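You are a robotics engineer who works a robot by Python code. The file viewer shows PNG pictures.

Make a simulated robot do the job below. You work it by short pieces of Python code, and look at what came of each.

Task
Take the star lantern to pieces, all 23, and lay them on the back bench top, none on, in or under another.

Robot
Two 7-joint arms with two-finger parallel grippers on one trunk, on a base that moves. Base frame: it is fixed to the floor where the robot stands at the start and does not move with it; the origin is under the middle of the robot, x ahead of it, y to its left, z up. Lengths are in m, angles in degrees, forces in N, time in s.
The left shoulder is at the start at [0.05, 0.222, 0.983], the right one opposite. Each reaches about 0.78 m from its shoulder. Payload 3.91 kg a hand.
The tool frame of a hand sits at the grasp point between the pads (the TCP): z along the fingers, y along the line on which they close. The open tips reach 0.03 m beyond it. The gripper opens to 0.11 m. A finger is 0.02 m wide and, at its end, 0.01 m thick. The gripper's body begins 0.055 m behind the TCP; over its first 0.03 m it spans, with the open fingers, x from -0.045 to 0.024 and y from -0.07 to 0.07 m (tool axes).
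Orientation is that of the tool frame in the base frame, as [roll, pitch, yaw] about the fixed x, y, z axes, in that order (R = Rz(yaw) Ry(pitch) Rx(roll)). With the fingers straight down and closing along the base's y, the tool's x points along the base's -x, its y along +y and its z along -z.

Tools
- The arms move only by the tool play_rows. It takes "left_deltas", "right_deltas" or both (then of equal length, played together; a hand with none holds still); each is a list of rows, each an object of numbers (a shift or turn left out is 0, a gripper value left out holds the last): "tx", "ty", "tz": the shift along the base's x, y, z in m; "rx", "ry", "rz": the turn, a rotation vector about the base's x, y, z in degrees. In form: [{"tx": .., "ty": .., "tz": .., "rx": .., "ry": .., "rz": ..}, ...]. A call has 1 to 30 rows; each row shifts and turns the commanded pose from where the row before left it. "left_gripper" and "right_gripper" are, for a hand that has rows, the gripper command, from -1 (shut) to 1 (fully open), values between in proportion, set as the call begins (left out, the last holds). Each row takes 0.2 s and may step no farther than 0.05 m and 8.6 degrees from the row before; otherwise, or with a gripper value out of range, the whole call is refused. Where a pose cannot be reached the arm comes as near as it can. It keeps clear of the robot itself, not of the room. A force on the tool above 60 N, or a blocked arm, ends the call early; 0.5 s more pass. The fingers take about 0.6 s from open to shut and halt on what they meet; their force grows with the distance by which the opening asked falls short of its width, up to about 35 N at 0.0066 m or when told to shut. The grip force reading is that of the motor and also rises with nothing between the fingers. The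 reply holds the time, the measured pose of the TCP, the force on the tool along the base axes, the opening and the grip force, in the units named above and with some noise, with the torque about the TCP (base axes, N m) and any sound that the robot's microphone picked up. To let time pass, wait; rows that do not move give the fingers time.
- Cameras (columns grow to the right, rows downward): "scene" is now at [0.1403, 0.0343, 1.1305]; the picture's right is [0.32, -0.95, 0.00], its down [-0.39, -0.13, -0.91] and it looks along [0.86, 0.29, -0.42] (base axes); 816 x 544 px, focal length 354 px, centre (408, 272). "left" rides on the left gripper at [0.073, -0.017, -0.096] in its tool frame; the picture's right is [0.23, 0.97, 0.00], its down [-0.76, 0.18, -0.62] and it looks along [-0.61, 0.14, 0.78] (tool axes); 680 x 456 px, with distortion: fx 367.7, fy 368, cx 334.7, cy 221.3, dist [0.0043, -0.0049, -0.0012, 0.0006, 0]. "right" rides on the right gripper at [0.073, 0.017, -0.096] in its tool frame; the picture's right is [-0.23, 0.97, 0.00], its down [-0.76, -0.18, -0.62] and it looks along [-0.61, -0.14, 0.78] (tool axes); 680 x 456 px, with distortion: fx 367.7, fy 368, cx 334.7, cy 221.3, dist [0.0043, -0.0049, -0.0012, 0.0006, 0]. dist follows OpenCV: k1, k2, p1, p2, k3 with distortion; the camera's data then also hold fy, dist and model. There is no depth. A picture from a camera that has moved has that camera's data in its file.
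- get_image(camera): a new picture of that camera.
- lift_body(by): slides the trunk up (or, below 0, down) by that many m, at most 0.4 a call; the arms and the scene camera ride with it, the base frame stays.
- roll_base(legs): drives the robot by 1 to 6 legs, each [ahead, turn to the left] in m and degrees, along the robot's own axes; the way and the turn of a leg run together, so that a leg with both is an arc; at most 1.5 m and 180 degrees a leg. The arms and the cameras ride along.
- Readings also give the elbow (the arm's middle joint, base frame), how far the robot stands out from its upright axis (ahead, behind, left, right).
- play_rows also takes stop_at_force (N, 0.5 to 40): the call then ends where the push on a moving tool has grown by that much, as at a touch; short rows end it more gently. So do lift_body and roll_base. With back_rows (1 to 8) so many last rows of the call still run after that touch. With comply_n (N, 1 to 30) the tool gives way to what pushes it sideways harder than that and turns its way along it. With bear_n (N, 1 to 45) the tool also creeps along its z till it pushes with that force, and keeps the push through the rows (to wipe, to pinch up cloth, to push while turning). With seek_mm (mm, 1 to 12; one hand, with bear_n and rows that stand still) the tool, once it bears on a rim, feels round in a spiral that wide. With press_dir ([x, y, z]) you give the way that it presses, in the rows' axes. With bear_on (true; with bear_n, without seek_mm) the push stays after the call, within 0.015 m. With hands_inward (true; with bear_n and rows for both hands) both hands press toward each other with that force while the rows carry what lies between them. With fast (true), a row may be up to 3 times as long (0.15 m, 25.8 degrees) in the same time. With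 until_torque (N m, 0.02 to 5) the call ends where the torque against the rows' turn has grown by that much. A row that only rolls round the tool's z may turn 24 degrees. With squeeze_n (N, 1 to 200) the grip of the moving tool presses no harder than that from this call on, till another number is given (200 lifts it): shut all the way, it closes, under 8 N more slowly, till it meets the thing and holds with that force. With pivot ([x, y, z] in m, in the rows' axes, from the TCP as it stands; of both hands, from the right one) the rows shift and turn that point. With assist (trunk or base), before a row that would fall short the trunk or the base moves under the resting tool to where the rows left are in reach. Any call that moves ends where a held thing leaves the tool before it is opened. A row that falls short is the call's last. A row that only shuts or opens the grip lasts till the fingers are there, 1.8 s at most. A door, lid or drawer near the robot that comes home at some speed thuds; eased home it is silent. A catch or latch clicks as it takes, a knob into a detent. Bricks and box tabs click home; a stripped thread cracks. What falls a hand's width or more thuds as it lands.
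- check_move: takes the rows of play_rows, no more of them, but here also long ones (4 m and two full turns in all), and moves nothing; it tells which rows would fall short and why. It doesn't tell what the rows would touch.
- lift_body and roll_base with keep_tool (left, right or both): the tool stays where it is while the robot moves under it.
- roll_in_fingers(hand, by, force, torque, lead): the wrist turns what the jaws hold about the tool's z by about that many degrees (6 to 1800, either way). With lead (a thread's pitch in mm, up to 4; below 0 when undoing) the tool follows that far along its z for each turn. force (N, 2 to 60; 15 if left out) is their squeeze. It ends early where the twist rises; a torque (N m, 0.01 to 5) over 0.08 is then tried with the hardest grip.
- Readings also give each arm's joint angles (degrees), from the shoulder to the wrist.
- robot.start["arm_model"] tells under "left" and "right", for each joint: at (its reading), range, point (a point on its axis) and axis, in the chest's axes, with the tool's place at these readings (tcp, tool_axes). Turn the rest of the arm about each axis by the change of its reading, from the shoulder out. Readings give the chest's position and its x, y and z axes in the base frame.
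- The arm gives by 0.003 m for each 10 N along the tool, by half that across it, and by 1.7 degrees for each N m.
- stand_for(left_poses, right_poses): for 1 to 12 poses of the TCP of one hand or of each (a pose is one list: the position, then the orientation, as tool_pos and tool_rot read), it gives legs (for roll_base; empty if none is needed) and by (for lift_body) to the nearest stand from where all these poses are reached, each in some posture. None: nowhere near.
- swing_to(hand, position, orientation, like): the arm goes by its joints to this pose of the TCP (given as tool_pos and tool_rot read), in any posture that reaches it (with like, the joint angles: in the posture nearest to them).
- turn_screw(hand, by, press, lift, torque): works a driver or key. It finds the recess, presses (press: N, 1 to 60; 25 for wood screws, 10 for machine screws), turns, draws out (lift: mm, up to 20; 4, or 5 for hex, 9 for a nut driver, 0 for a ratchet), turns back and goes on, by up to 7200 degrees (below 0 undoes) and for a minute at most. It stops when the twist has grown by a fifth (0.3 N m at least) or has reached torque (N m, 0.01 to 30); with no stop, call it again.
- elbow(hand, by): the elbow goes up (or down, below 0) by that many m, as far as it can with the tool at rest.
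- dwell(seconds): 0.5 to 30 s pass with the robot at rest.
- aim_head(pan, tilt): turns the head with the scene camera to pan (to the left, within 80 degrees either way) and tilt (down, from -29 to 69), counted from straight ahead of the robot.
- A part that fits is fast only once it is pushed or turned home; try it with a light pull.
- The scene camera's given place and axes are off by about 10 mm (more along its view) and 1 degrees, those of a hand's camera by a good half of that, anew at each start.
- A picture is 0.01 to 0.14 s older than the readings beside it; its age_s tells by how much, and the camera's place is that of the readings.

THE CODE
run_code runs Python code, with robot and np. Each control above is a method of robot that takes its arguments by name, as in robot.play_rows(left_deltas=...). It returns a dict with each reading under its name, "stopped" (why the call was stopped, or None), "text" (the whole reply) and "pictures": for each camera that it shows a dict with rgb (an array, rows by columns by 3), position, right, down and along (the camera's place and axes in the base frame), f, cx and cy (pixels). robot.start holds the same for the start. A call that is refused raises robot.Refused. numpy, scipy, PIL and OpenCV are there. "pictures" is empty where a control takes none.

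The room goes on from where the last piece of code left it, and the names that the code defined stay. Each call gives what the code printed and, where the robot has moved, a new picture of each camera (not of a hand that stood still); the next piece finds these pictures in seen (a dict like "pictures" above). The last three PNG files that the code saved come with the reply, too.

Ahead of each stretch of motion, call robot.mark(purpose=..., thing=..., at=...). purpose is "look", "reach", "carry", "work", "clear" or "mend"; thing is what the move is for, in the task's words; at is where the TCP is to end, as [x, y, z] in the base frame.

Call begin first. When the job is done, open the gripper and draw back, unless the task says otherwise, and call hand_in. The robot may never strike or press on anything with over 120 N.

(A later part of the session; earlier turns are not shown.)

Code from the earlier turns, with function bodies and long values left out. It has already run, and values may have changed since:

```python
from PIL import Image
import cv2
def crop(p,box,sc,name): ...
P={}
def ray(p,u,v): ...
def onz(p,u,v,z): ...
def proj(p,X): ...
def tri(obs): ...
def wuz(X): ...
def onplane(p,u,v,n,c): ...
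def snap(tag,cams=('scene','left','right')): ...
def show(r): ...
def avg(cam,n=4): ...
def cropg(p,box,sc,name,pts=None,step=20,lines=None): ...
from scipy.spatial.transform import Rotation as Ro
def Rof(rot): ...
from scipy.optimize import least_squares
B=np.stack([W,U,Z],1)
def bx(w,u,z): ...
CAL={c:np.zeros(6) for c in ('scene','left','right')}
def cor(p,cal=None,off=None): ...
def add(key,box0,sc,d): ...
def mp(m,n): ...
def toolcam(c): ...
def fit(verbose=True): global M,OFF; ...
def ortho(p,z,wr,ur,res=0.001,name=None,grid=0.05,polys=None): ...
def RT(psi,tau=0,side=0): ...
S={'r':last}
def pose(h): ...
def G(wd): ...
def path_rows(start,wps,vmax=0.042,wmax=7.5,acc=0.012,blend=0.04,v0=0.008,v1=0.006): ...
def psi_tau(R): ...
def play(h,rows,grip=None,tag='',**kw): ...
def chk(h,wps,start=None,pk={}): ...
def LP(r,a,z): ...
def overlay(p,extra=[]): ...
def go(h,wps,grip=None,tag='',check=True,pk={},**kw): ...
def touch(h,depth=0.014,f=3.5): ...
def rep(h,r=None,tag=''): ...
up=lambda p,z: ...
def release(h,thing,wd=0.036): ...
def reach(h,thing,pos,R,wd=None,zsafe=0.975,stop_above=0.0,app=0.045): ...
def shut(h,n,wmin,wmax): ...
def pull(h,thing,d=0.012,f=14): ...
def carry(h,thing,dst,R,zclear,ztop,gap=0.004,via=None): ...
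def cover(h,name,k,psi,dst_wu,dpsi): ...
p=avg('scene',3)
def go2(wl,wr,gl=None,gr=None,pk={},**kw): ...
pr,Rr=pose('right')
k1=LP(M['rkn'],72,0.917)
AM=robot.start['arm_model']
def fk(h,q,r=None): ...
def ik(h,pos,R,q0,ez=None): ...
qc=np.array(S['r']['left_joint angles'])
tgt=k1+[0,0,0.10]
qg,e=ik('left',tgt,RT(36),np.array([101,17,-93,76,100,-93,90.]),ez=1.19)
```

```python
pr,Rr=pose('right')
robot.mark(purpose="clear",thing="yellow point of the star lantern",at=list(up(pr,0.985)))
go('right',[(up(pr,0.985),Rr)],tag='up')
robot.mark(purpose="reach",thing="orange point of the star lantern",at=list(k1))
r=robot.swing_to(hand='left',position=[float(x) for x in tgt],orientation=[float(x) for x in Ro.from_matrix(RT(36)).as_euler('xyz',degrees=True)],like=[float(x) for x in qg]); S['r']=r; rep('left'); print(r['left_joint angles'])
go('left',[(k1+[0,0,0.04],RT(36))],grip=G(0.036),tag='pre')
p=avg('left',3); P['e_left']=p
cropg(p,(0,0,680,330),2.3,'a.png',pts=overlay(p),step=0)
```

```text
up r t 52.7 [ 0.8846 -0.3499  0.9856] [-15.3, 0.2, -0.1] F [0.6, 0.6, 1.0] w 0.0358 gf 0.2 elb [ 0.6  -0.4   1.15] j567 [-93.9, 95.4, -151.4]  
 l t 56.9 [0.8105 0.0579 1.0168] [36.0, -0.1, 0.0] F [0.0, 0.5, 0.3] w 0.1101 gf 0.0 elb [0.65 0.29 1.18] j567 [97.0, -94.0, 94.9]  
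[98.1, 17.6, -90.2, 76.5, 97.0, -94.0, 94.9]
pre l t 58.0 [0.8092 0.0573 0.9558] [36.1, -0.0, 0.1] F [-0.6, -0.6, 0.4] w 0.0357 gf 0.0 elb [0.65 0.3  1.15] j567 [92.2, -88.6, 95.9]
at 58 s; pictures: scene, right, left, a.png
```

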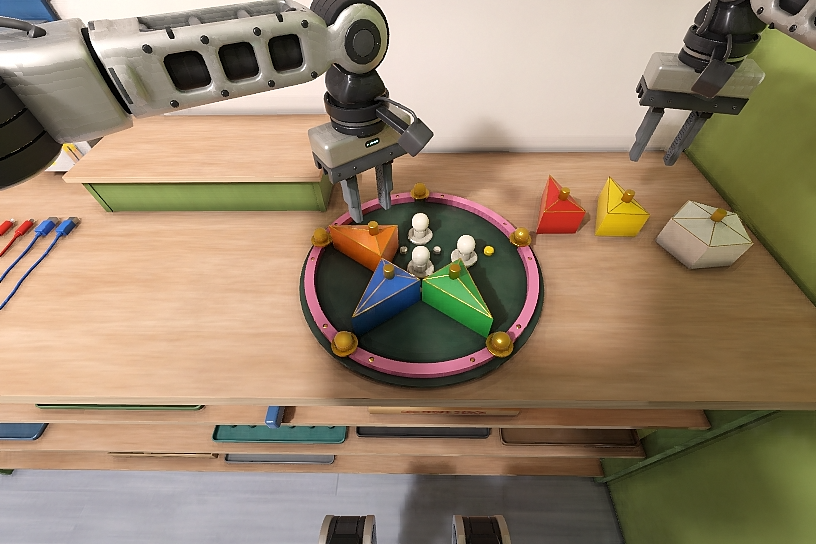

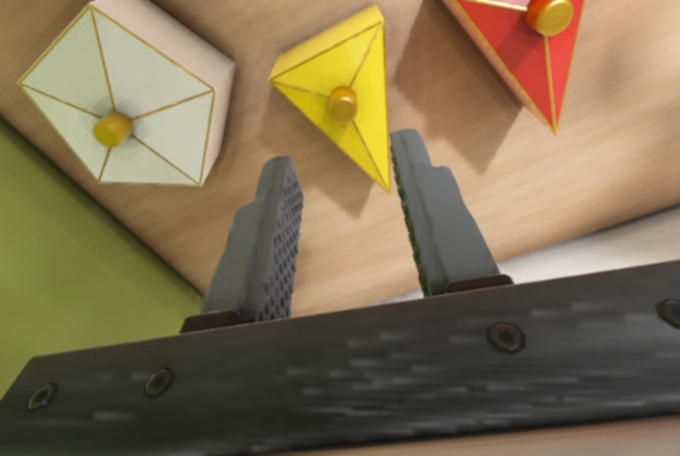

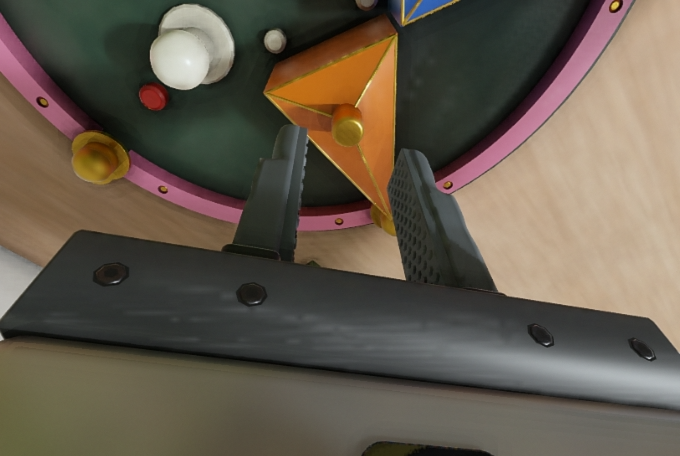

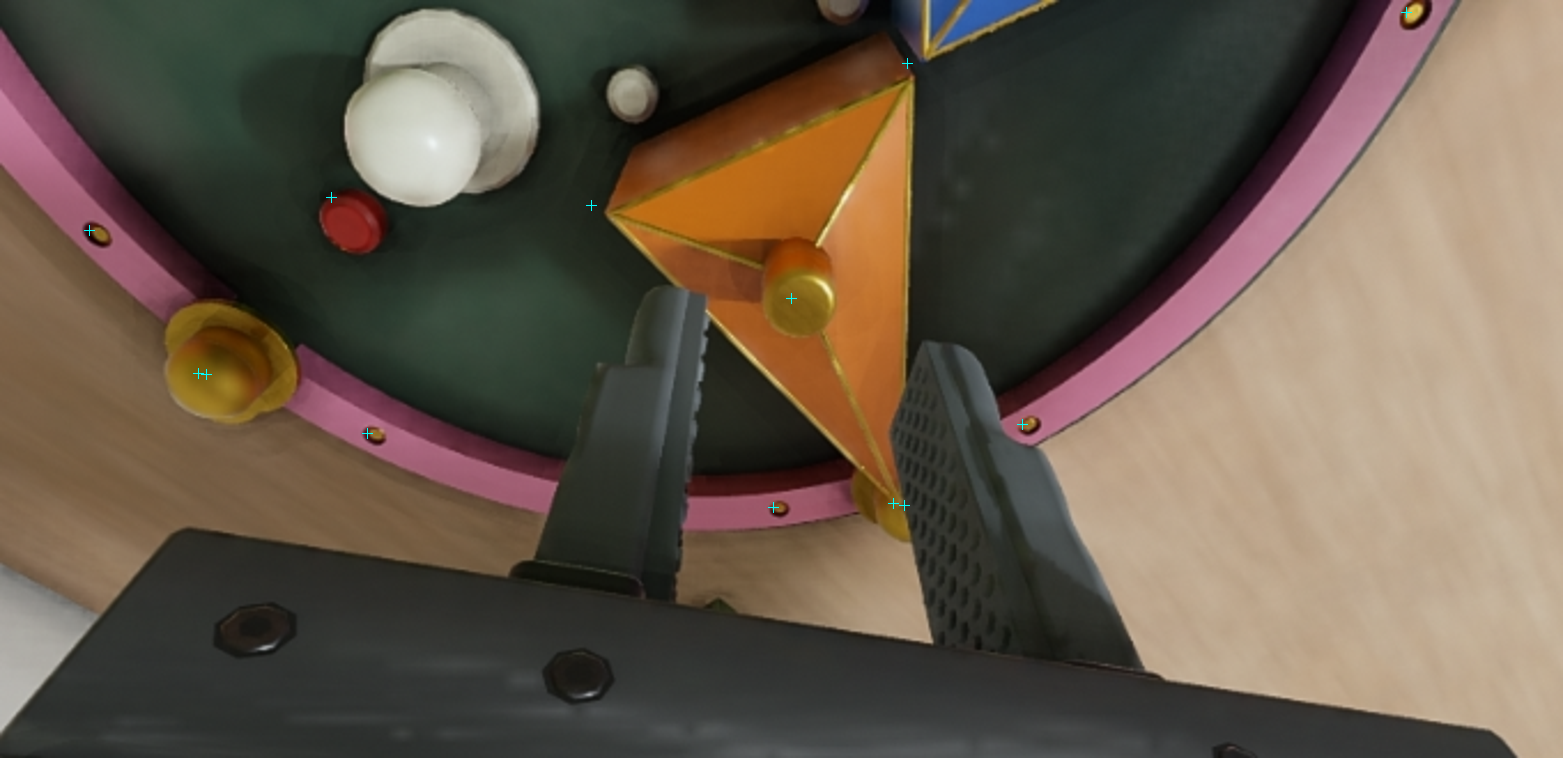

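```python
add('e_left',(0,0),2.3,{('kn',1):(803,304),('h-',0):(98,235),('h+',0):(375,436),('h-',1):(780,509),('h+',1):(1029,425),('h-',2):(1414,12),('tip',1):(897,510),('in',1):(919,66),('st',0):(215,376)})
fit(False); print({k:round(float(v),4) for k,v in M.items()},OFF['e_left'],CAL['left'])
q=cor(P['e_left']); kk=onz(q,803/2.3-.5,304/2.3-.5,M['zkn']); print(wuz(kk),wuz(LP(M['rkn'],72,0.9)))
ortho(P['b_left'],0.818,(0.55,1.0),(0.15,0.75),0.0006,'a.png')
thing='orange point of the star lantern'
go('left',[(up(kk,0.917),RT(36),0.018)],tag='down')
shut('left',20,0.011,0.016); z0=pose('left')[0][2]
pull('left',thing)
carry('left',thing,bx(0.825,0.245,z0-0.0083),RT(-36),0.975,1.01)
touch('left',0.010)
```

```text
{'cw': 0.7853, 'cu': -0.0113, 'ph': -0.0066, 'zc': 0.9001, 'rkn': 0.074, 'zkn': 0.9, 'rtip': 0.1513, 'ztip': 0.8747, 'rin': 0.0599, 'rh': 0.172, 'ah': 0.244, 'zh': 0.8371, 'rst': 0.1727, 'zst': 0.8498, 'zb': 0.8262} [ 0.0007 -0.0007 -0.0001 -0.0004 -0.0003 -0.0007] [-0.0067  0.0052 -0.001   0.0043  0.004   0.0085]
[0.8081 0.0604 0.9   ] [0.8087 0.0589 0.9   ]
down l t 59.1 [0.8062 0.0623 0.9182] [35.9, 0.0, -0.1] F [1.0, -0.2, 0.0] w 0.0357 gf 0.0 elb [0.65 0.3  1.14] j567 [89.7, -84.3, 95.8]  
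shut l t 60.4 [0.8063 0.062  0.9182] [36.0, -0.1, -0.2] F [0.8, -1.6, 0.4] w 0.0137 gf 19.4 elb [0.65 0.3  1.14] j567 [89.6, -84.2, 95.8]  ['heard: pop']
pull l t 61.6 [0.808  0.0626 0.9311] [36.0, -0.1, -0.1] F [-0.3, 0.8, 0.2] w 0.0137 gf 19.2 elb [0.64 0.3  1.14] j567 [90.3, -85.6, 95.8]  
carry l t 65.2 [0.8243 0.2452 0.9124] [-35.9, 0.1, 0.1] F [-0.6, -0.7, -1.7] w 0.0137 gf 19.0 elb [0.59 0.41 1.13] j567 [87.9, -84.7, 3.5]  
touch l t 66.5 [0.8243 0.2439 0.9105] [-35.9, 0.1, 0.1] F [-0.5, 0.5, 0.7] w 0.0137 gf 19.6 elb [0.59 0.41 1.13] j567 [87.7, -84.4, 3.6] STOP stopped in row 4 (left hand): the force on the tool changed by as much
at 66 s; pictures: scene, left, a.png
```

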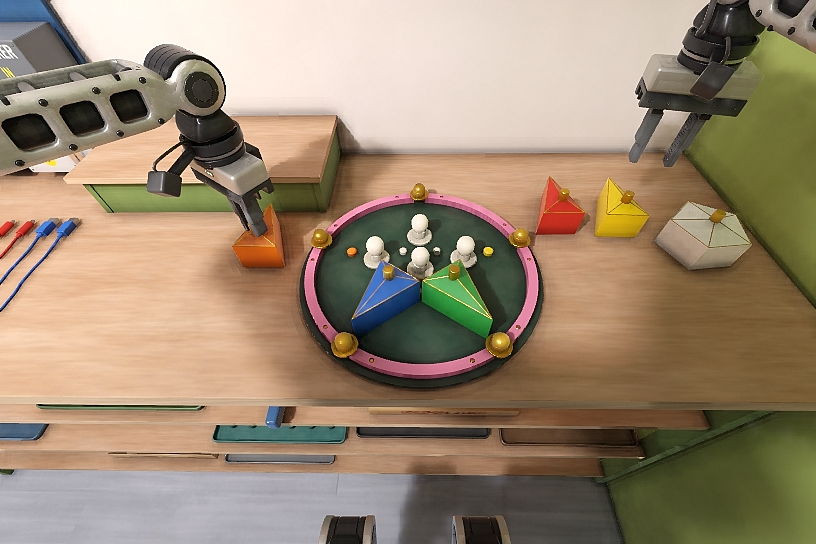

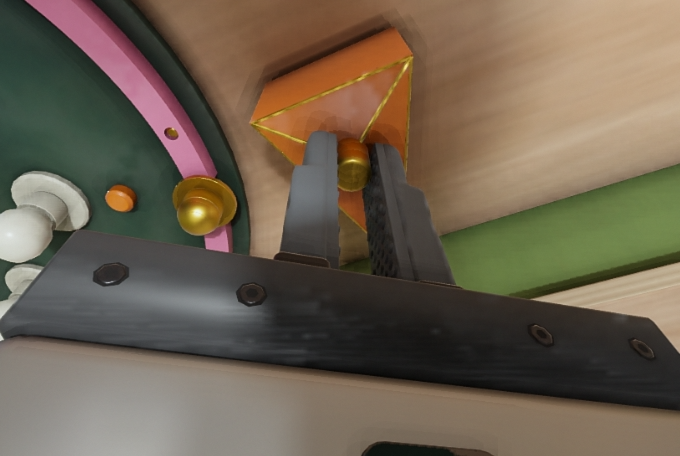

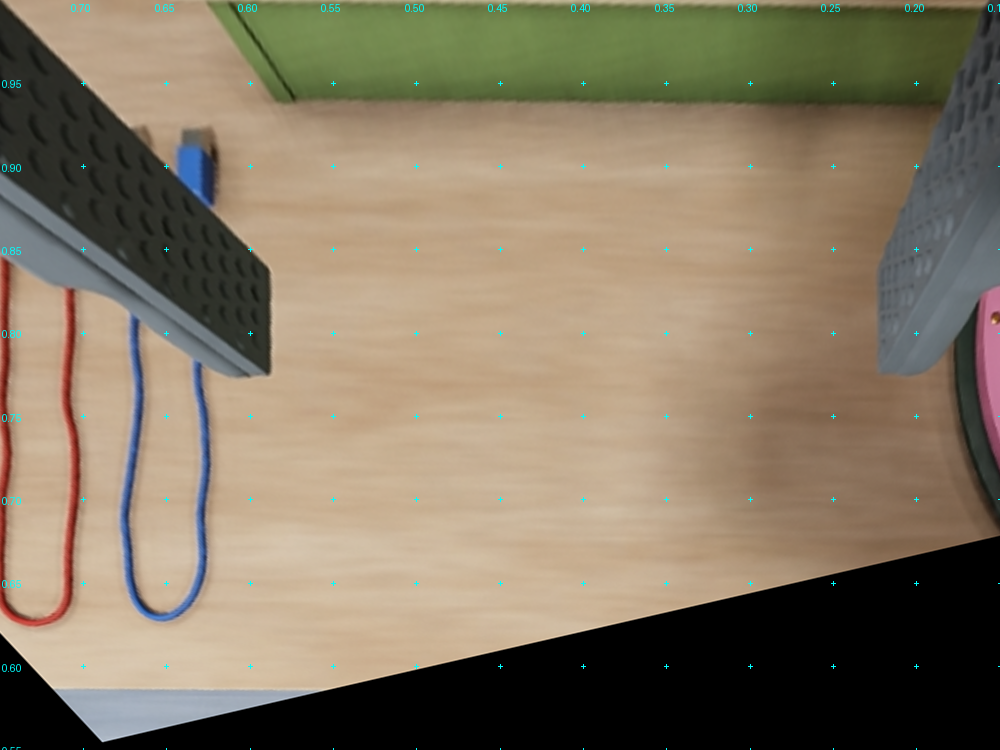

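```python
CMD={h:list(pose(h)) for h in('left','right')}
def meas(h):
    r=S['r']; return np.array(r[h+'_tool_pos']),Rof(r[h+'_tool_rot'])
def pose(h): return CMD[h][0].copy(),CMD[h][1].copy()
def track(h,rows,r):
    p,Rm=CMD[h]
    for w in rows:
        p=p+np.array([w.get(k,0) for k in('tx','ty','tz')]); Rm=Ro.from_rotvec(np.radians([w.get(k,0) for k in('rx','ry','rz')])).as_matrix()@Rm
    pm,Rme=meas(h); dr=Ro.from_matrix(Rme@Rm.T).as_rotvec()
    if r['stopped']: p=np.r_[p[:2],pm[2]]
    if np.linalg.norm(pm-p)>0.005 or np.linalg.norm(dr)>0.03: p,Rm=pm,Rme
    elif len(rows)>3 and not r['stopped']: p=p+0.3*(pm-p); Rm=Ro.from_rotvec(0.3*dr).as_matrix()@Rm
    CMD[h]=[p,Rm]
def play(h,rows,grip=None,tag='',**kw):
    a={h+'_deltas':rows}
    if grip is not None: a[h+'_gripper']=grip
    r=robot.play_rows(**a,**kw); S['r']=r; track(h,rows,r); rep(h,r,tag); return r
def cover(h,name,k,psi,dst_wu,dpsi,ztop=1.02):
    thing=name+' point of the star lantern'
    reach(h,thing,LP(M['rkn'],72*k,0.917),RT(psi))
    shut(h,20,0.011,0.016); z0=meas(h)[0][2]
    pull(h,thing)
    carry(h,thing,bx(*dst_wu,z0-0.008),RT(psi+dpsi),0.975,ztop)
    touch(h,0.010)
release('left','orange point of the star lantern')
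cover('left','blue',2,-25,(0.88,0.33),36,ztop=1.025)
```

```text
open l t 67.0 [0.8243 0.244  0.9104] [-35.9, 0.1, 0.1] F [-0.1, 0.4, -0.4] w 0.0358 gf 0.1 elb [0.59 0.41 1.13] j567 [87.7, -84.4, 3.6]  
reach l t 69.7 [0.7237 0.0333 0.9171] [-25.4, 0.0, -0.5] F [0.1, 0.8, 0.6] w 0.0358 gf 0.0 elb [0.64 0.31 1.13] j567 [86.9, -85.8, 52.1]  
shut l t 71.0 [0.7234 0.0333 0.9176] [-25.1, -0.1, -0.3] F [-0.9, -3.1, 3.2] w 0.014 gf 19.1 elb [0.64 0.31 1.13] j567 [87.0, -85.9, 52.4]  
pull l t 72.2 [0.7264 0.0318 0.9279] [-25.1, 0.0, -0.3] F [-0.1, 0.1, -0.5] w 0.0139 gf 18.9 elb [0.64 0.31 1.13] j567 [88.0, -87.2, 52.2]  ['heard: pop']
carry l t 75.5 [0.8809 0.3317 0.913 ] [10.8, -0.0, 0.1] F [0.2, 0.5, 0.1] w 0.0139 gf 19.0 elb [0.6  0.4  1.13] j567 [88.8, -85.3, 28.0]  
touch l t 77.0 [0.8797 0.3306 0.9103] [10.8, -0.0, 0.0] F [-0.8, 0.2, 1.2] w 0.0139 gf 19.1 elb [0.6  0.39 1.12] j567 [88.6, -84.9, 27.9] STOP stopped in row 5 (left hand): the force on the tool changed by as much
at 77 s; pictures: scene, left
```

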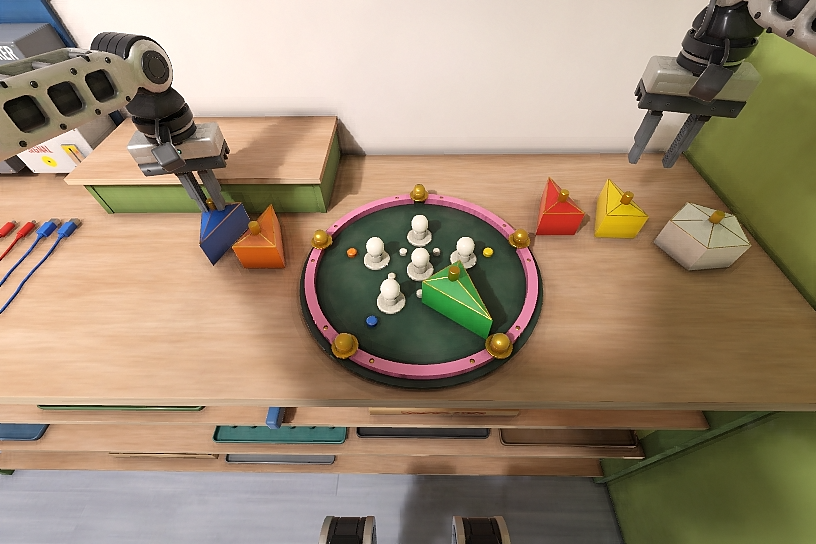

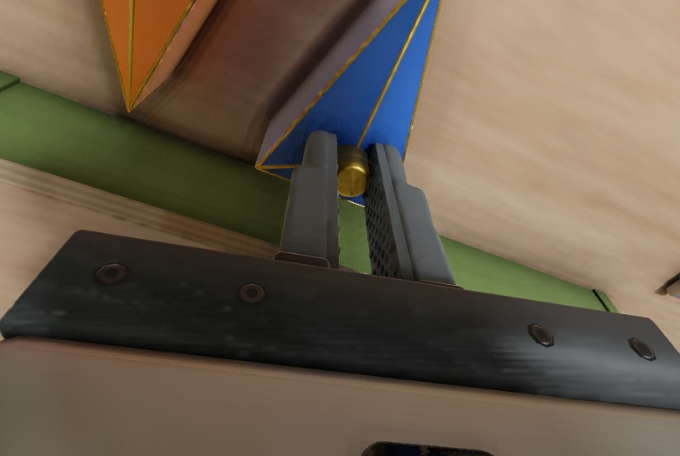

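```python
release('left','blue point of the star lantern')
cover('left','green',3,10,(0.88,0.42),-36,ztop=1.025)
p=avg('scene',5); P['f_scene']=p
cropg(p,(295,175,550,395),5.5,'a.png',step=0)
```

```text
open l t 77.5 [0.8797 0.3306 0.9103] [10.8, -0.0, 0.0] F [0.2, -0.2, -0.1] w 0.0358 gf 0.0 elb [0.6  0.39 1.12] j567 [88.6, -84.9, 27.9]  
reach l t 81.2 [ 0.725  -0.0554  0.9155] [9.9, 0.1, -0.1] F [0.7, 0.6, 0.6] w 0.0358 gf 0.1 elb [0.66 0.22 1.13] j567 [87.0, -85.9, 90.1]  
shut l t 82.6 [ 0.7246 -0.0545  0.9174] [10.1, 0.2, 0.1] F [0.1, 0.7, 4.3] w 0.014 gf 19.8 elb [0.66 0.22 1.13] j567 [87.1, -86.4, 90.3]  
pull l t 83.9 [ 0.7245 -0.0536  0.9281] [10.1, 0.2, -0.1] F [0.5, -0.2, -0.1] w 0.0139 gf 19.4 elb [0.66 0.22 1.13] j567 [87.8, -87.3, 90.6]  ['heard: pop']
carry l t 88.1 [0.8791 0.4196 0.9148] [-25.9, -0.0, 0.1] F [0.6, -1.0, -0.7] w 0.0139 gf 19.6 elb [0.59 0.41 1.12] j567 [84.9, -86.7, -24.3]  
touch l t 89.5 [0.8784 0.4199 0.9101] [-25.9, 0.1, 0.1] F [0.3, -0.3, 0.7] w 0.0139 gf 19.1 elb [0.59 0.4  1.12] j567 [84.8, -86.3, -24.5] STOP stopped in row 4 (left hand): the force on the tool changed by as much
at 89 s; pictures: scene, left, a.png
```

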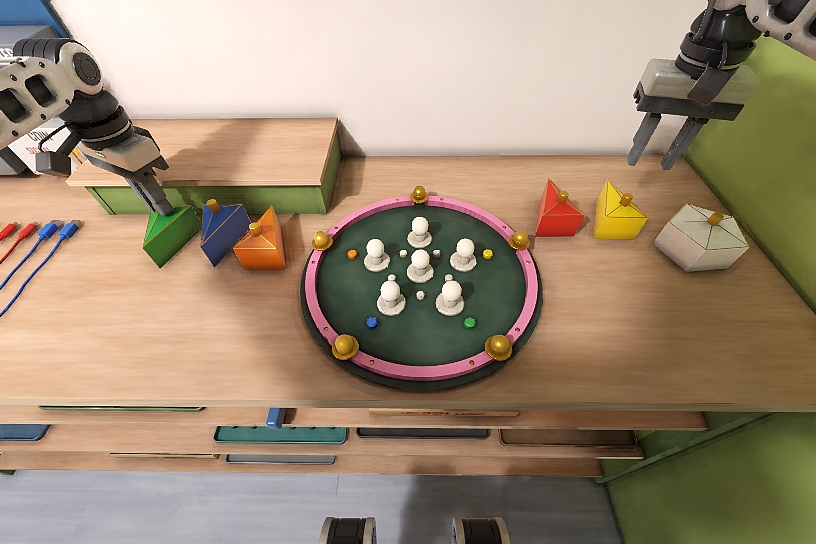

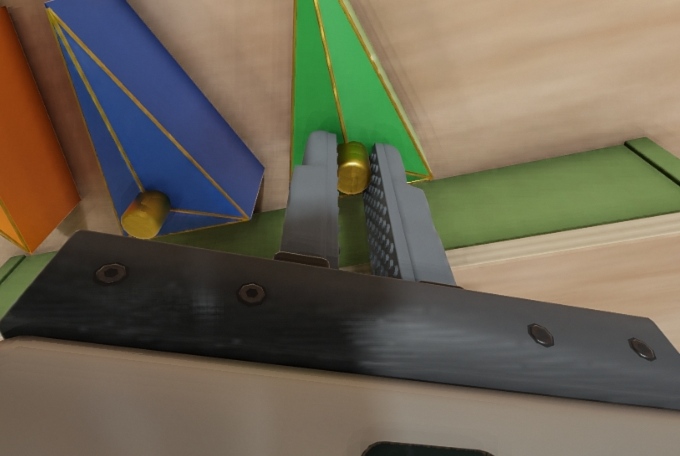

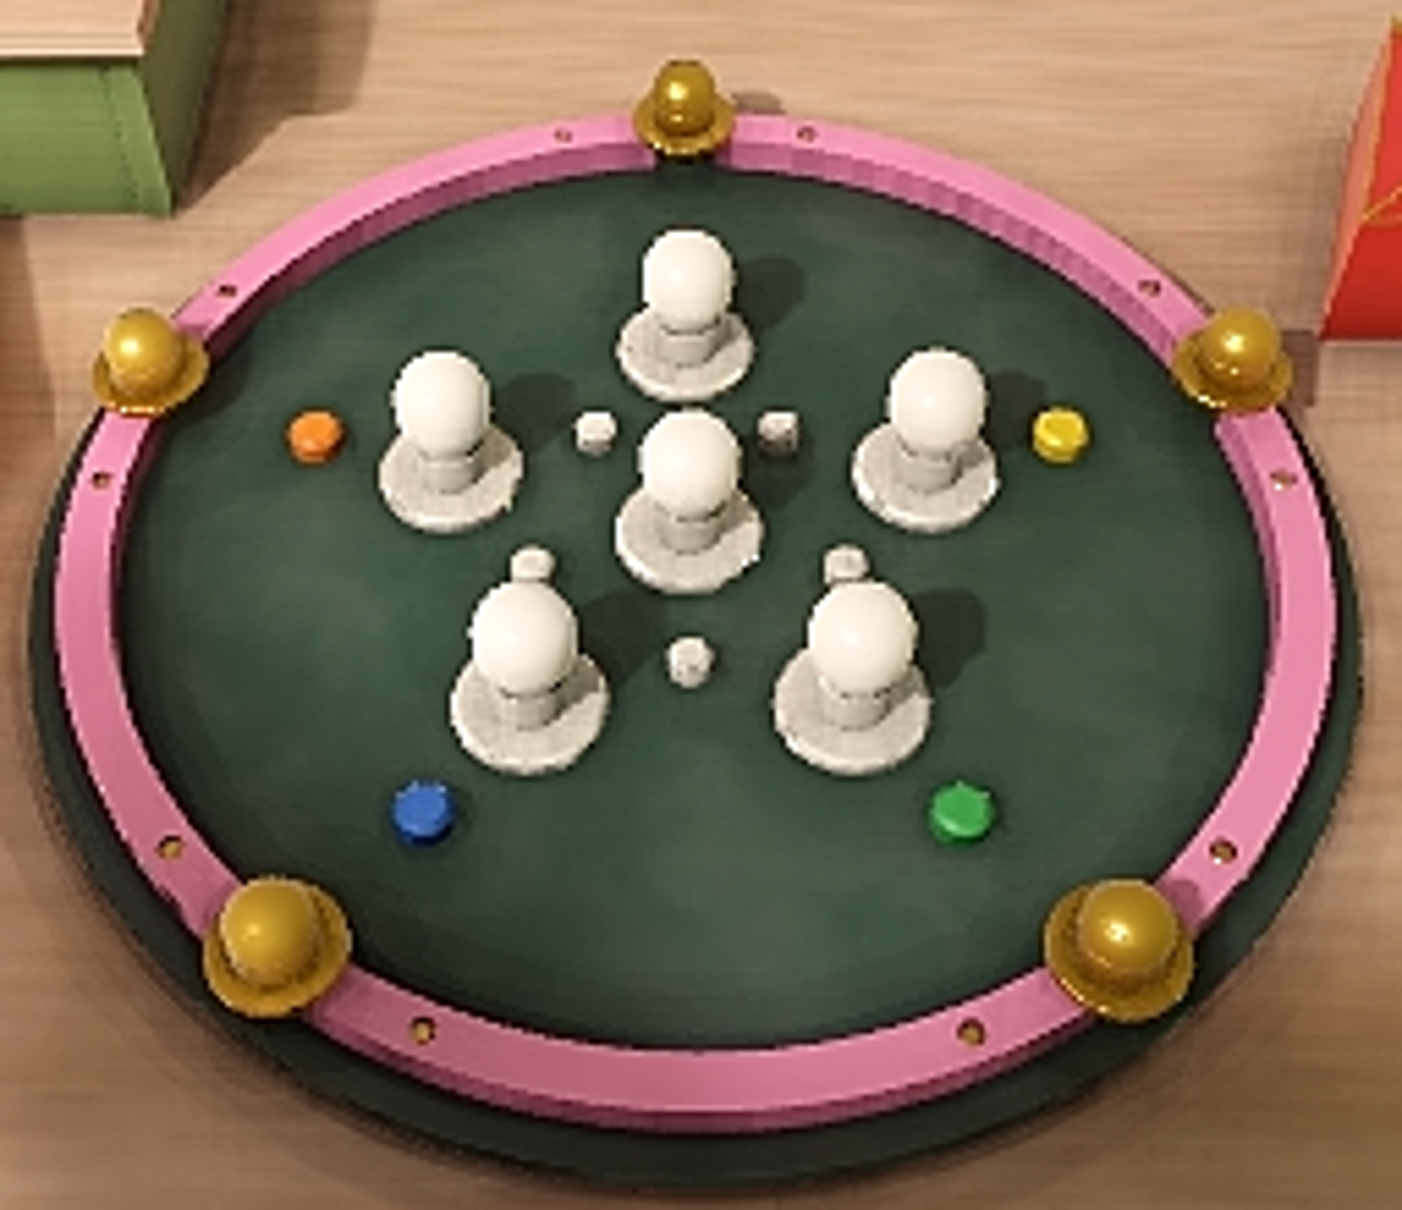

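```python
release('left','green point of the star lantern')
st1=LP(M['rh'],72,0.873)
reach('left','gold stud of the star lantern',st1,RT(-18),wd=0.044,stop_above=0.035)
p=avg('left',3); P['g_left']=p
cropg(p,(0,0,680,330),2.3,'a.png',pts=overlay(p),step=0)
cropg(p,(280,60,420,200),7,'b.png',step=10)
```

```text
open l t 90.0 [0.8784 0.4199 0.9101] [-25.9, 0.1, 0.1] F [0.6, -0.6, 0.0] w 0.0359 gf 0.0 elb [0.59 0.4  1.12] j567 [84.8, -86.3, -24.5]  
reach l t 92.9 [0.8388 0.1526 0.9061] [-17.9, 0.0, -0.0] F [1.1, 0.9, -0.7] w 0.0437 gf 0.1 elb [0.63 0.35 1.1 ] j567 [82.2, -89.2, 28.8]
at 93 s; pictures: scene, left, a.png, b.png
```

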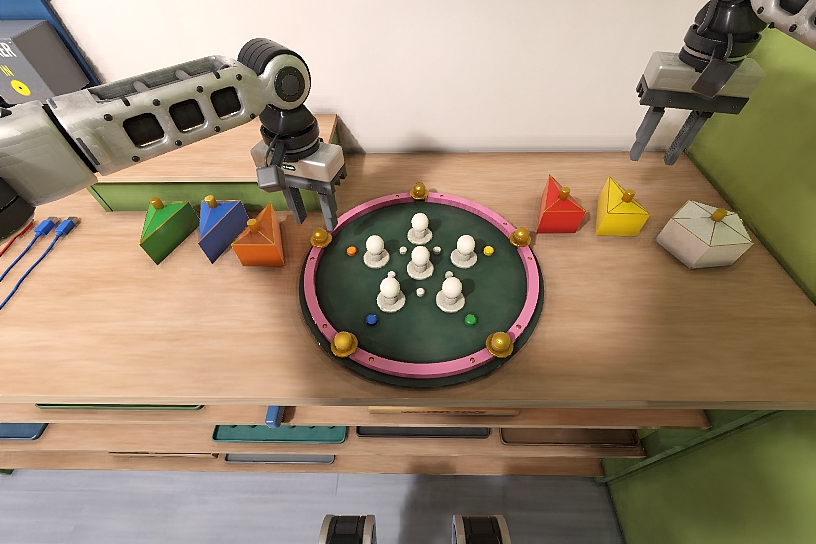

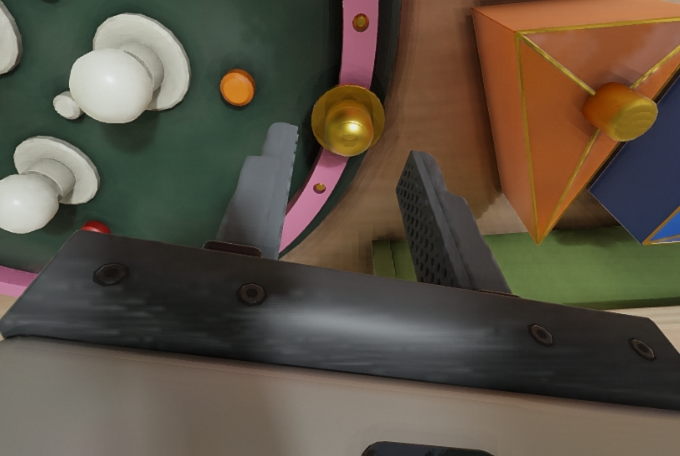

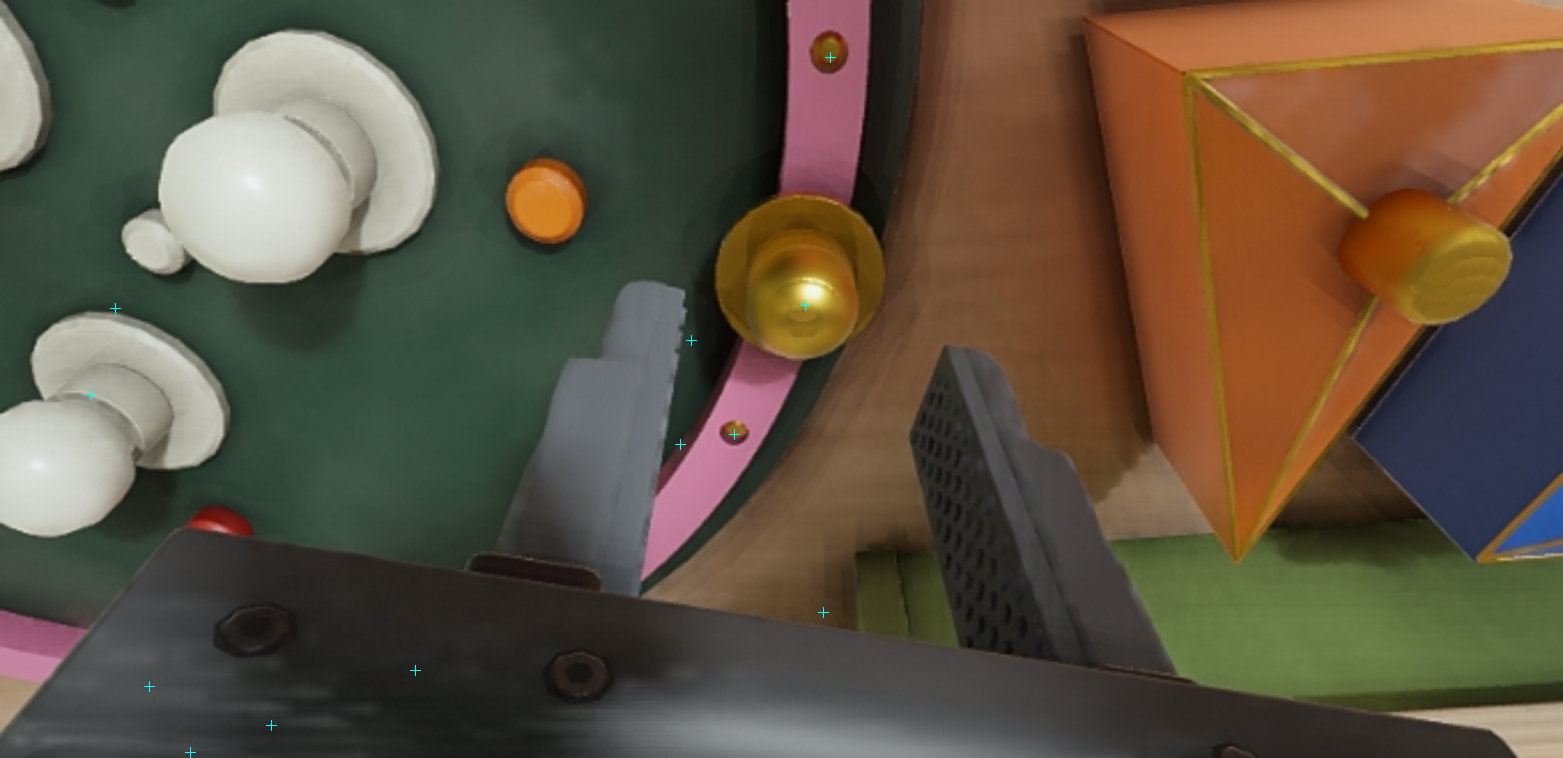

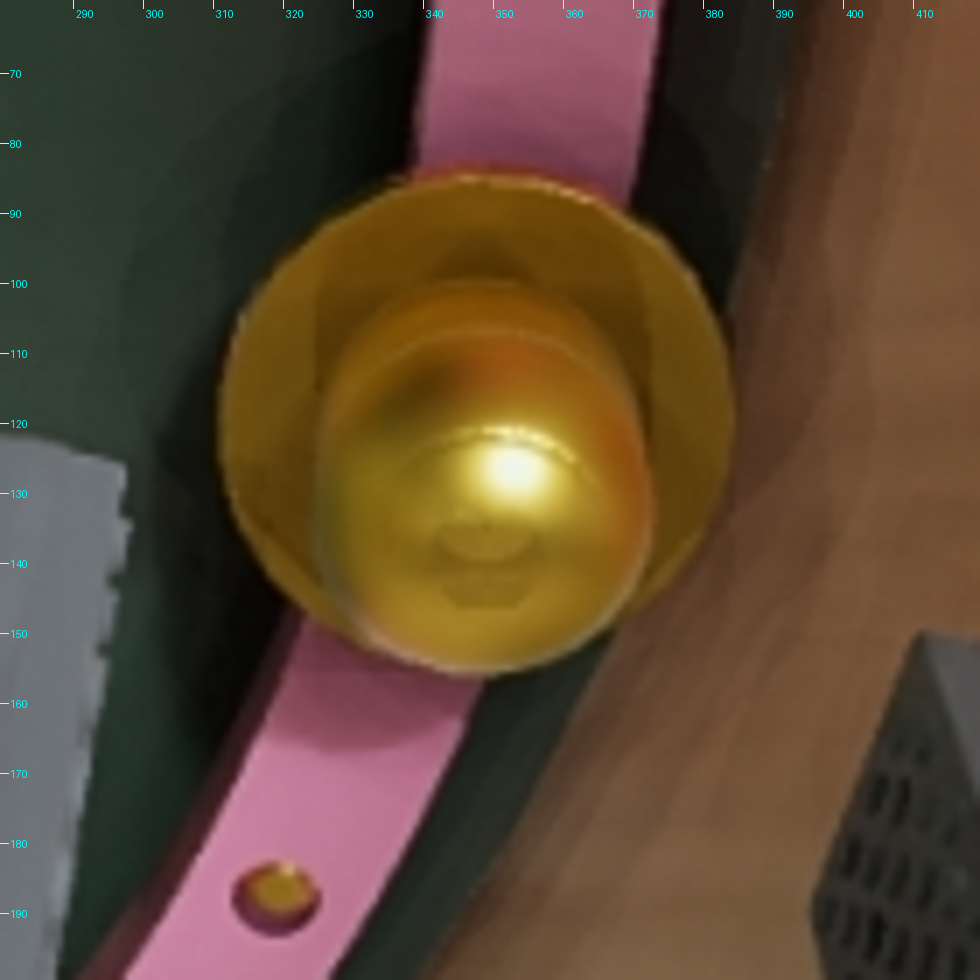

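```python
thing='gold stud of the star lantern'
q=cor(P['g_left']); print(wuz(onz(q,347.5,119.5,0.840)),wuz(onz(q,348.5,132,0.850)),wuz(st1))
go('left',[(st1,RT(-18),0.018)],tag='down')
shut('left',20,0.017,0.026); z0=meas('left')[0][2]
robot.mark(purpose="work",thing=thing,at=list(st1+[0,0,0.012]))
r=play('left',[{'tz':0.003}]*4,tag='pull',stop_at_force=12)
```

```text
[0.8378 0.1522 0.84  ] [0.8396 0.1521 0.85  ] [0.8396 0.152  0.873 ]
down l t 93.9 [0.8405 0.1519 0.8739] [-17.8, -0.1, 0.1] F [-0.2, 0.1, 1.1] w 0.0437 gf 0.1 elb [0.62 0.34 1.09] j567 [80.0, -86.0, 27.9]  
shut l t 95.3 [0.8404 0.1516 0.874 ] [-17.9, -0.0, 0.1] F [0.7, 0.1, -0.1] w 0.0208 gf 17.6 elb [0.62 0.34 1.09] j567 [80.0, -86.0, 28.0]  
pull l t 96.5 [0.8393 0.1517 0.8837] [-18.0, -0.1, 0.2] F [-0.6, -2.7, -5.9] w 0.0208 gf 17.3 elb [0.62 0.34 1.09] j567 [80.3, -87.2, 28.2]
at 97 s; pictures: scene, left
```

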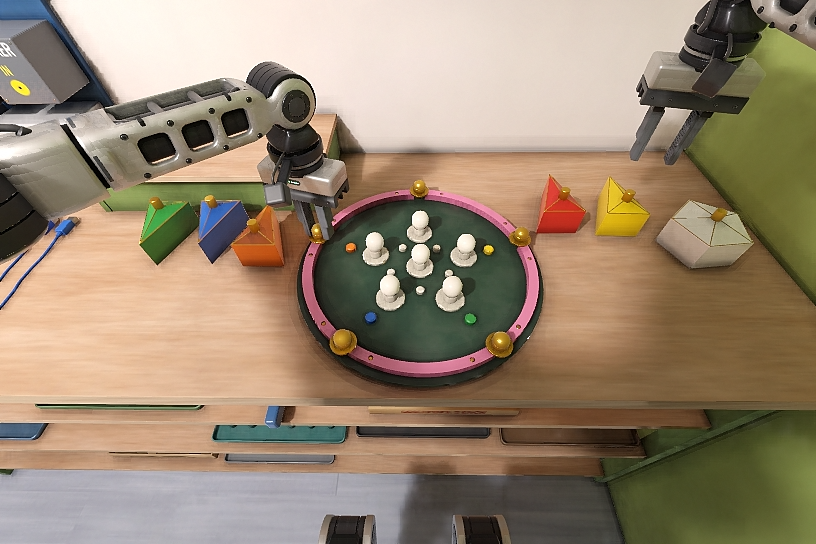

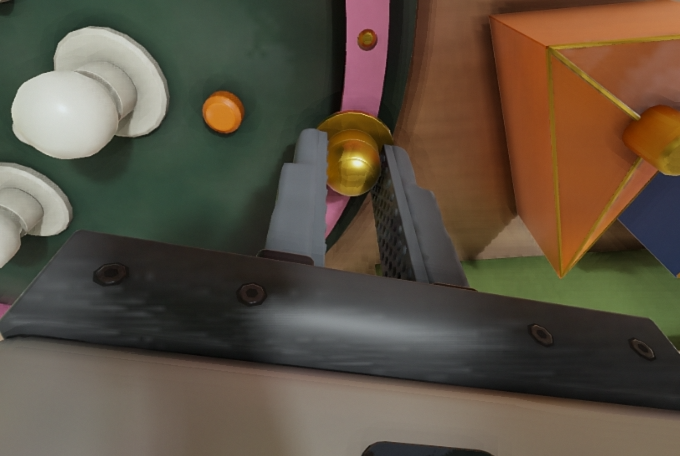

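```python
robot.mark(purpose="work",thing=thing,at=list(st1))
CMD['left'][0][2]=0.885
play('left',[{'tz':-0.003}]*4,tag='back')
P['h_left']=avg('left',2)
def sync(h): CMD[h]=list(meas(h))
r=robot.roll_in_fingers(hand='left',by=-540,force=15,lead=-1.5); S['r']=r; sync('left'); rep('left')
P['i_left']=avg('left',2)
im=Image.new('RGB',(1400,700)); im.paste(cropg(P['h_left'],(280,80,420,220),5,None),(0,0)); im.paste(cropg(P['i_left'],(280,80,420,220),5,None),(700,0)); im.save('a.png')
```

```text
back l t 97.7 [0.8396 0.1525 0.8741] [-17.9, -0.0, -0.2] F [-1.0, 0.7, 1.9] w 0.0207 gf 16.7 elb [0.62 0.34 1.09] j567 [79.9, -86.1, 27.7]  
 l t 142.0 [0.8374 0.1517 0.8762] [-18.5, -0.0, 0.2] F [-0.2, -0.4, 0.1] w 0.0335 gf 0.1 elb [0.61 0.33 1.02] j567 [60.1, -100.4, 22.6]  ['fingers rolled: -540.0', 'strokes: 5']
at 142 s; pictures: scene, left, a.png
```

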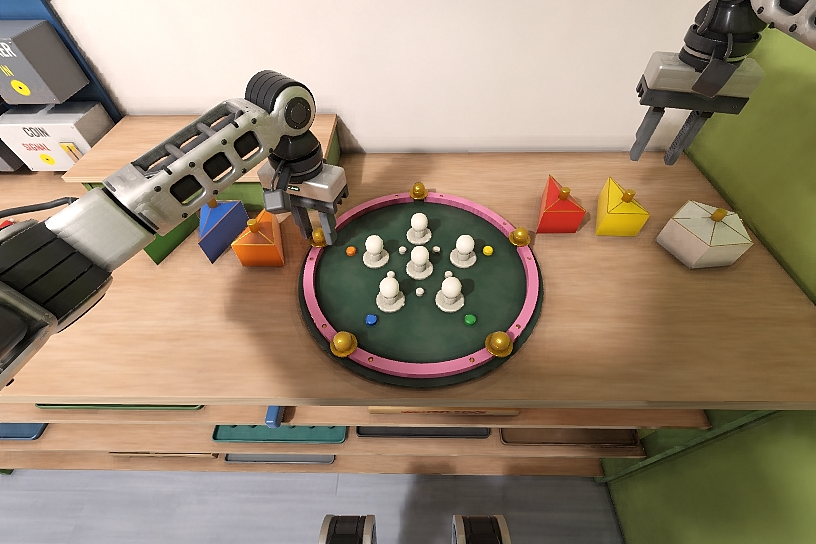

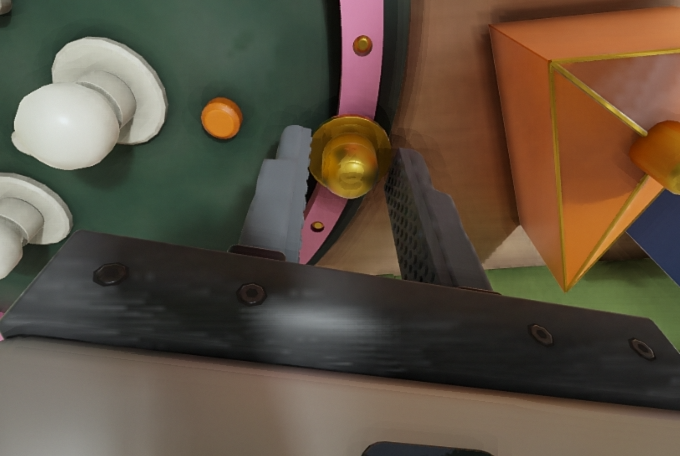

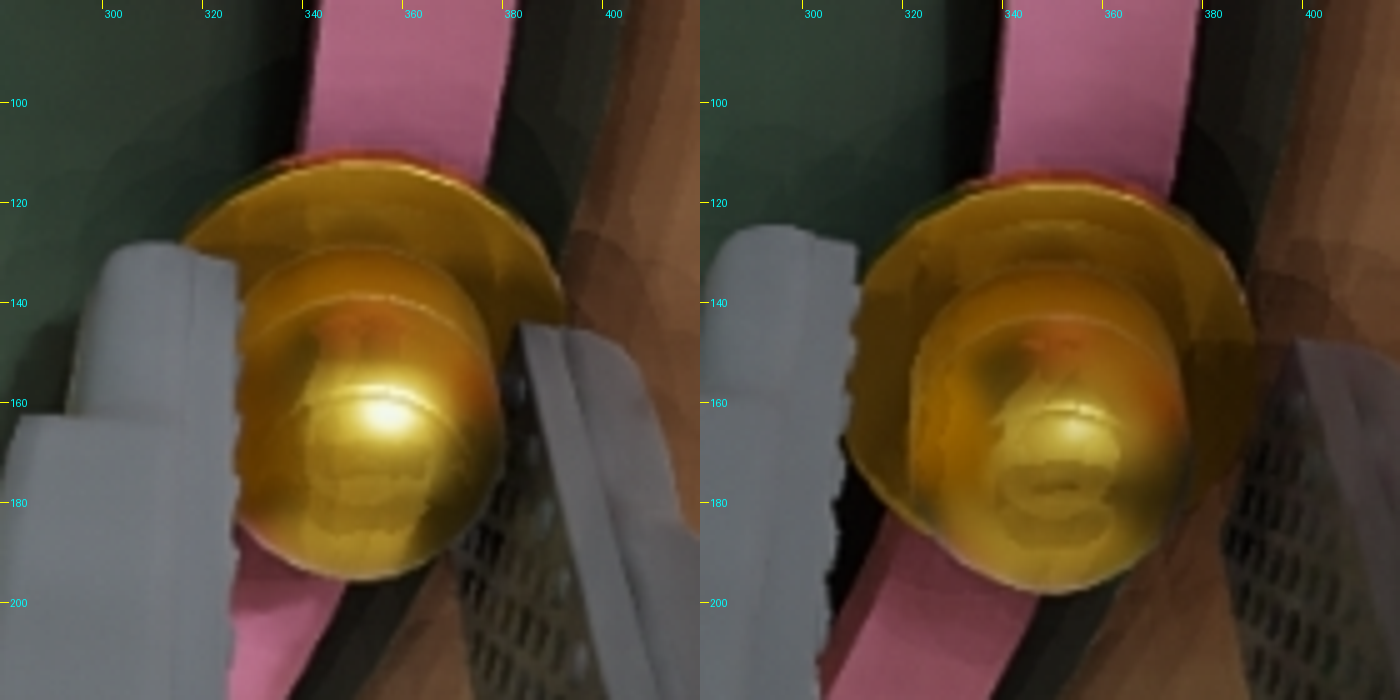

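```python
print(r['text'])
def cen(p,u,v,rad=12):
    # centroid of the non-pink hole in the ring
    a=p['rgb'][int(v-rad):int(v+rad+1),int(u-rad):int(u+rad+1)].astype(float); ref=np.median(a.reshape(-1,3),0)
    m=(a[...,2]<ref[2]*0.72); n,l,st,ce=cv2.connectedComponentsWithStats(m.astype(np.uint8)); i=1+np.argmin(np.linalg.norm(ce[1:]-rad,axis=1)+100*(st[1:,4]<15))
    return ce[i]+[int(u-rad),int(v-rad)]
for k,(hu,hv),fl,do in (('g_left',(360,22),(348,84.5),(348,156)),('h_left',(366,41),(352,111),(352,195.5)),('i_left',(362,45),(350,115.5),(350,198))):
    p=P[k]; q=cor(p); c=cen(p,hu,hv); H=onz(q,*c,0.8371); d=H-mp(M,('h+',1)); ax=LP(0.172,72,0)+[d[0],d[1],0]
    # near flange edge lies 0.0168 toward the camera
    o,dd=ray(q,*fl); dist=np.linalg.norm((ax-o)[:2])-0.0168; zf=o[2]+dd[2]/np.linalg.norm(dd[:2])*dist
    print(k,c,wuz(d),'flange z',zf)
p=avg('scene',4); P['j_scene']=p
im=Image.new('RGB',(1400,700)); im.paste(cropg(P['d_scene'],(295,210,345,260),14,None,step=10),(0,0)); im.paste(cropg(p,(295,210,345,260),14,None,step=10),(700,0)); im.save('a.png')
```

```text
clock: 142.0
left_tool_pos: [0.735, 0.429, 0.8762]
left_tool_rot: [179.8, 0.0, -178.5]
left_force: [-0.2, -0.4, 0.1]
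left_mean force: [-0.14, -0.13, -0.03]
left_moment: [0.02, -0.01, 0.02]
left_grip_width: 0.0335
left_gripper_force: 0.1
left_joint angles: [62.5, 23.6, -58.7, 74.7, 60.1, -100.4, 22.6]
left_elbow: [0.462, 0.519, 1.0208]
right_tool_pos: [0.9515, -0.0274, 0.9851]
right_tool_rot: [-179.9, 0.1, -175.3]
right_force: [0.1, 0.1, 0.6]
right_mean force: [-0.4, 0.19, -0.21]
right_moment: [0.0, -0.03, 0.01]
right_grip_width: 0.0358
right_gripper_force: 0.1
right_joint angles: [90.3, 39.8, -83.0, 53.1, -94.3, 95.9, -151.6]
right_elbow: [0.6998, -0.1644, 1.1477]
trunk travel left (down, up): [-0.385, 0.097]
robot x, y, heading: [0.2888, 0.104, 20.0]
stands out: [0.623, 0.293, 0.4, 0.458]
chest position: [0.2896, 0.1052, 1.1434]
chest axes: [[0.9389, 0.3443, 0.0], [-0.3443, 0.9389, 0.0], [0.0, 0.0, 1.0]]
head pan, tilt: [-0.1, 50.1]
fingers rolled: -540.0
strokes: 5
g_left [360.3145  22.3105] [-0.0008 -0.0002 -0.    ] flange z 0.8389305797669081
h_left [366.5243  39.3993] [-0.0003 -0.0005 -0.    ] flange z 0.8384743528890343
i_left [362.1566  45.4769] [-0.0011  0.0003 -0.    ] flange z 0.8393739245990655
at 142 s; pictures: a.png
```

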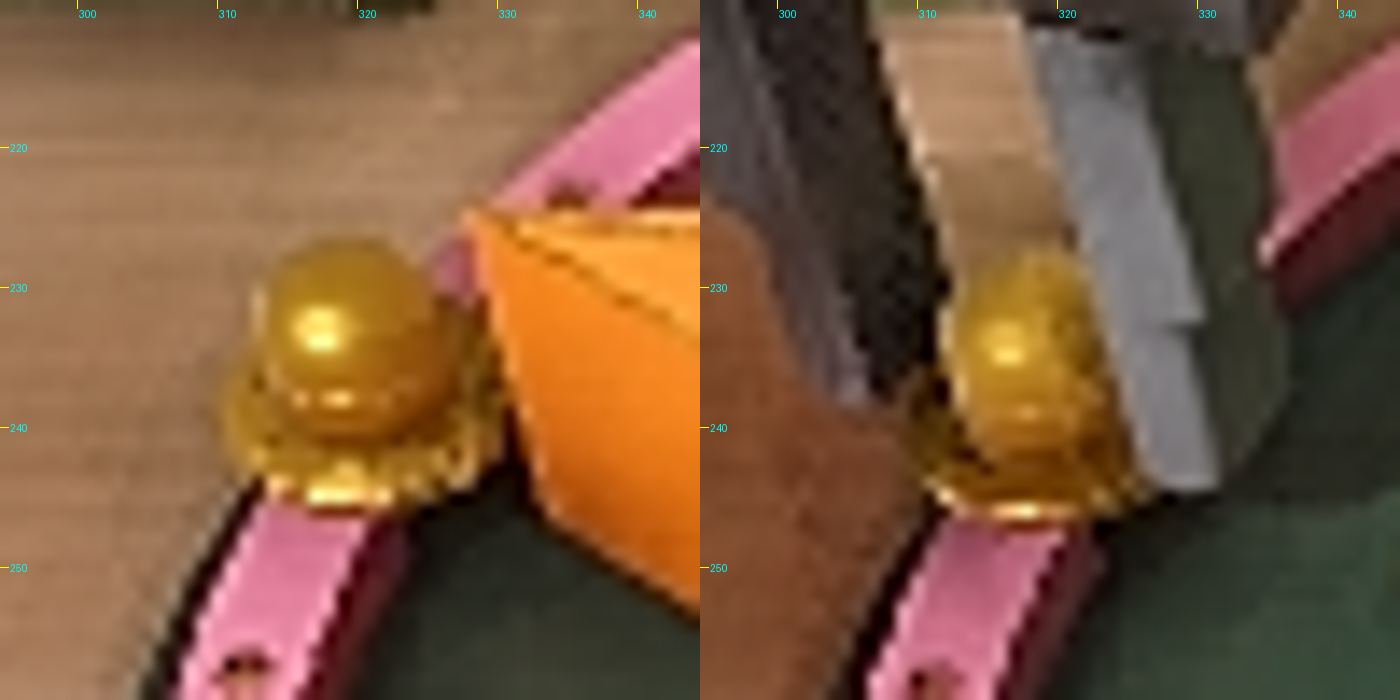

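```python
P['i2_left']=avg('left',8)
ims=[]
for k in('g_left','h_left','i2_left'):
    p=dict(P[k]); p['rgb']=np.clip(p['rgb'].astype(float)*1.5,0,255).astype(np.uint8)
    ims.append(ortho(p,0.840,(0.812,0.864),(0.126,0.178),0.0001,grid=0))
im=Image.new('RGB',(1560,520))
for i,x in enumerate(ims): im.paste(x,(520*i,0))
im.save('a.png')
import matplotlib
matplotlib.use('Agg'); import matplotlib.pyplot as plt
fig,ax=plt.subplots(3,1,figsize=(12,8))
for i,x in enumerate(ims):
    a=np.array(x).astype(float); g=a[...,0]-a[...,2]+ (a[...,1]-a[...,2])
    th=np.radians(np.arange(0,360,1.0)); rr=np.arange(120,215,0.5)
    xs=260+np.outer(np.cos(th),rr); ys=260+np.outer(np.sin(th),rr)
    v=cv2.remap(g.astype(np.float32),xs.astype(np.float32),ys.astype(np.float32),cv2.INTER_LINEAR)
    ax[i].imshow(v.T,aspect='auto',extent=(0,360,215,120))
plt.savefig('b.png')
```

```text
Traceback (most recent call last):
  File "code33", line 10, in <module>
    import matplotlib
ModuleNotFoundError: No module named 'matplotlib'
at 142 s; pictures: a.png
```

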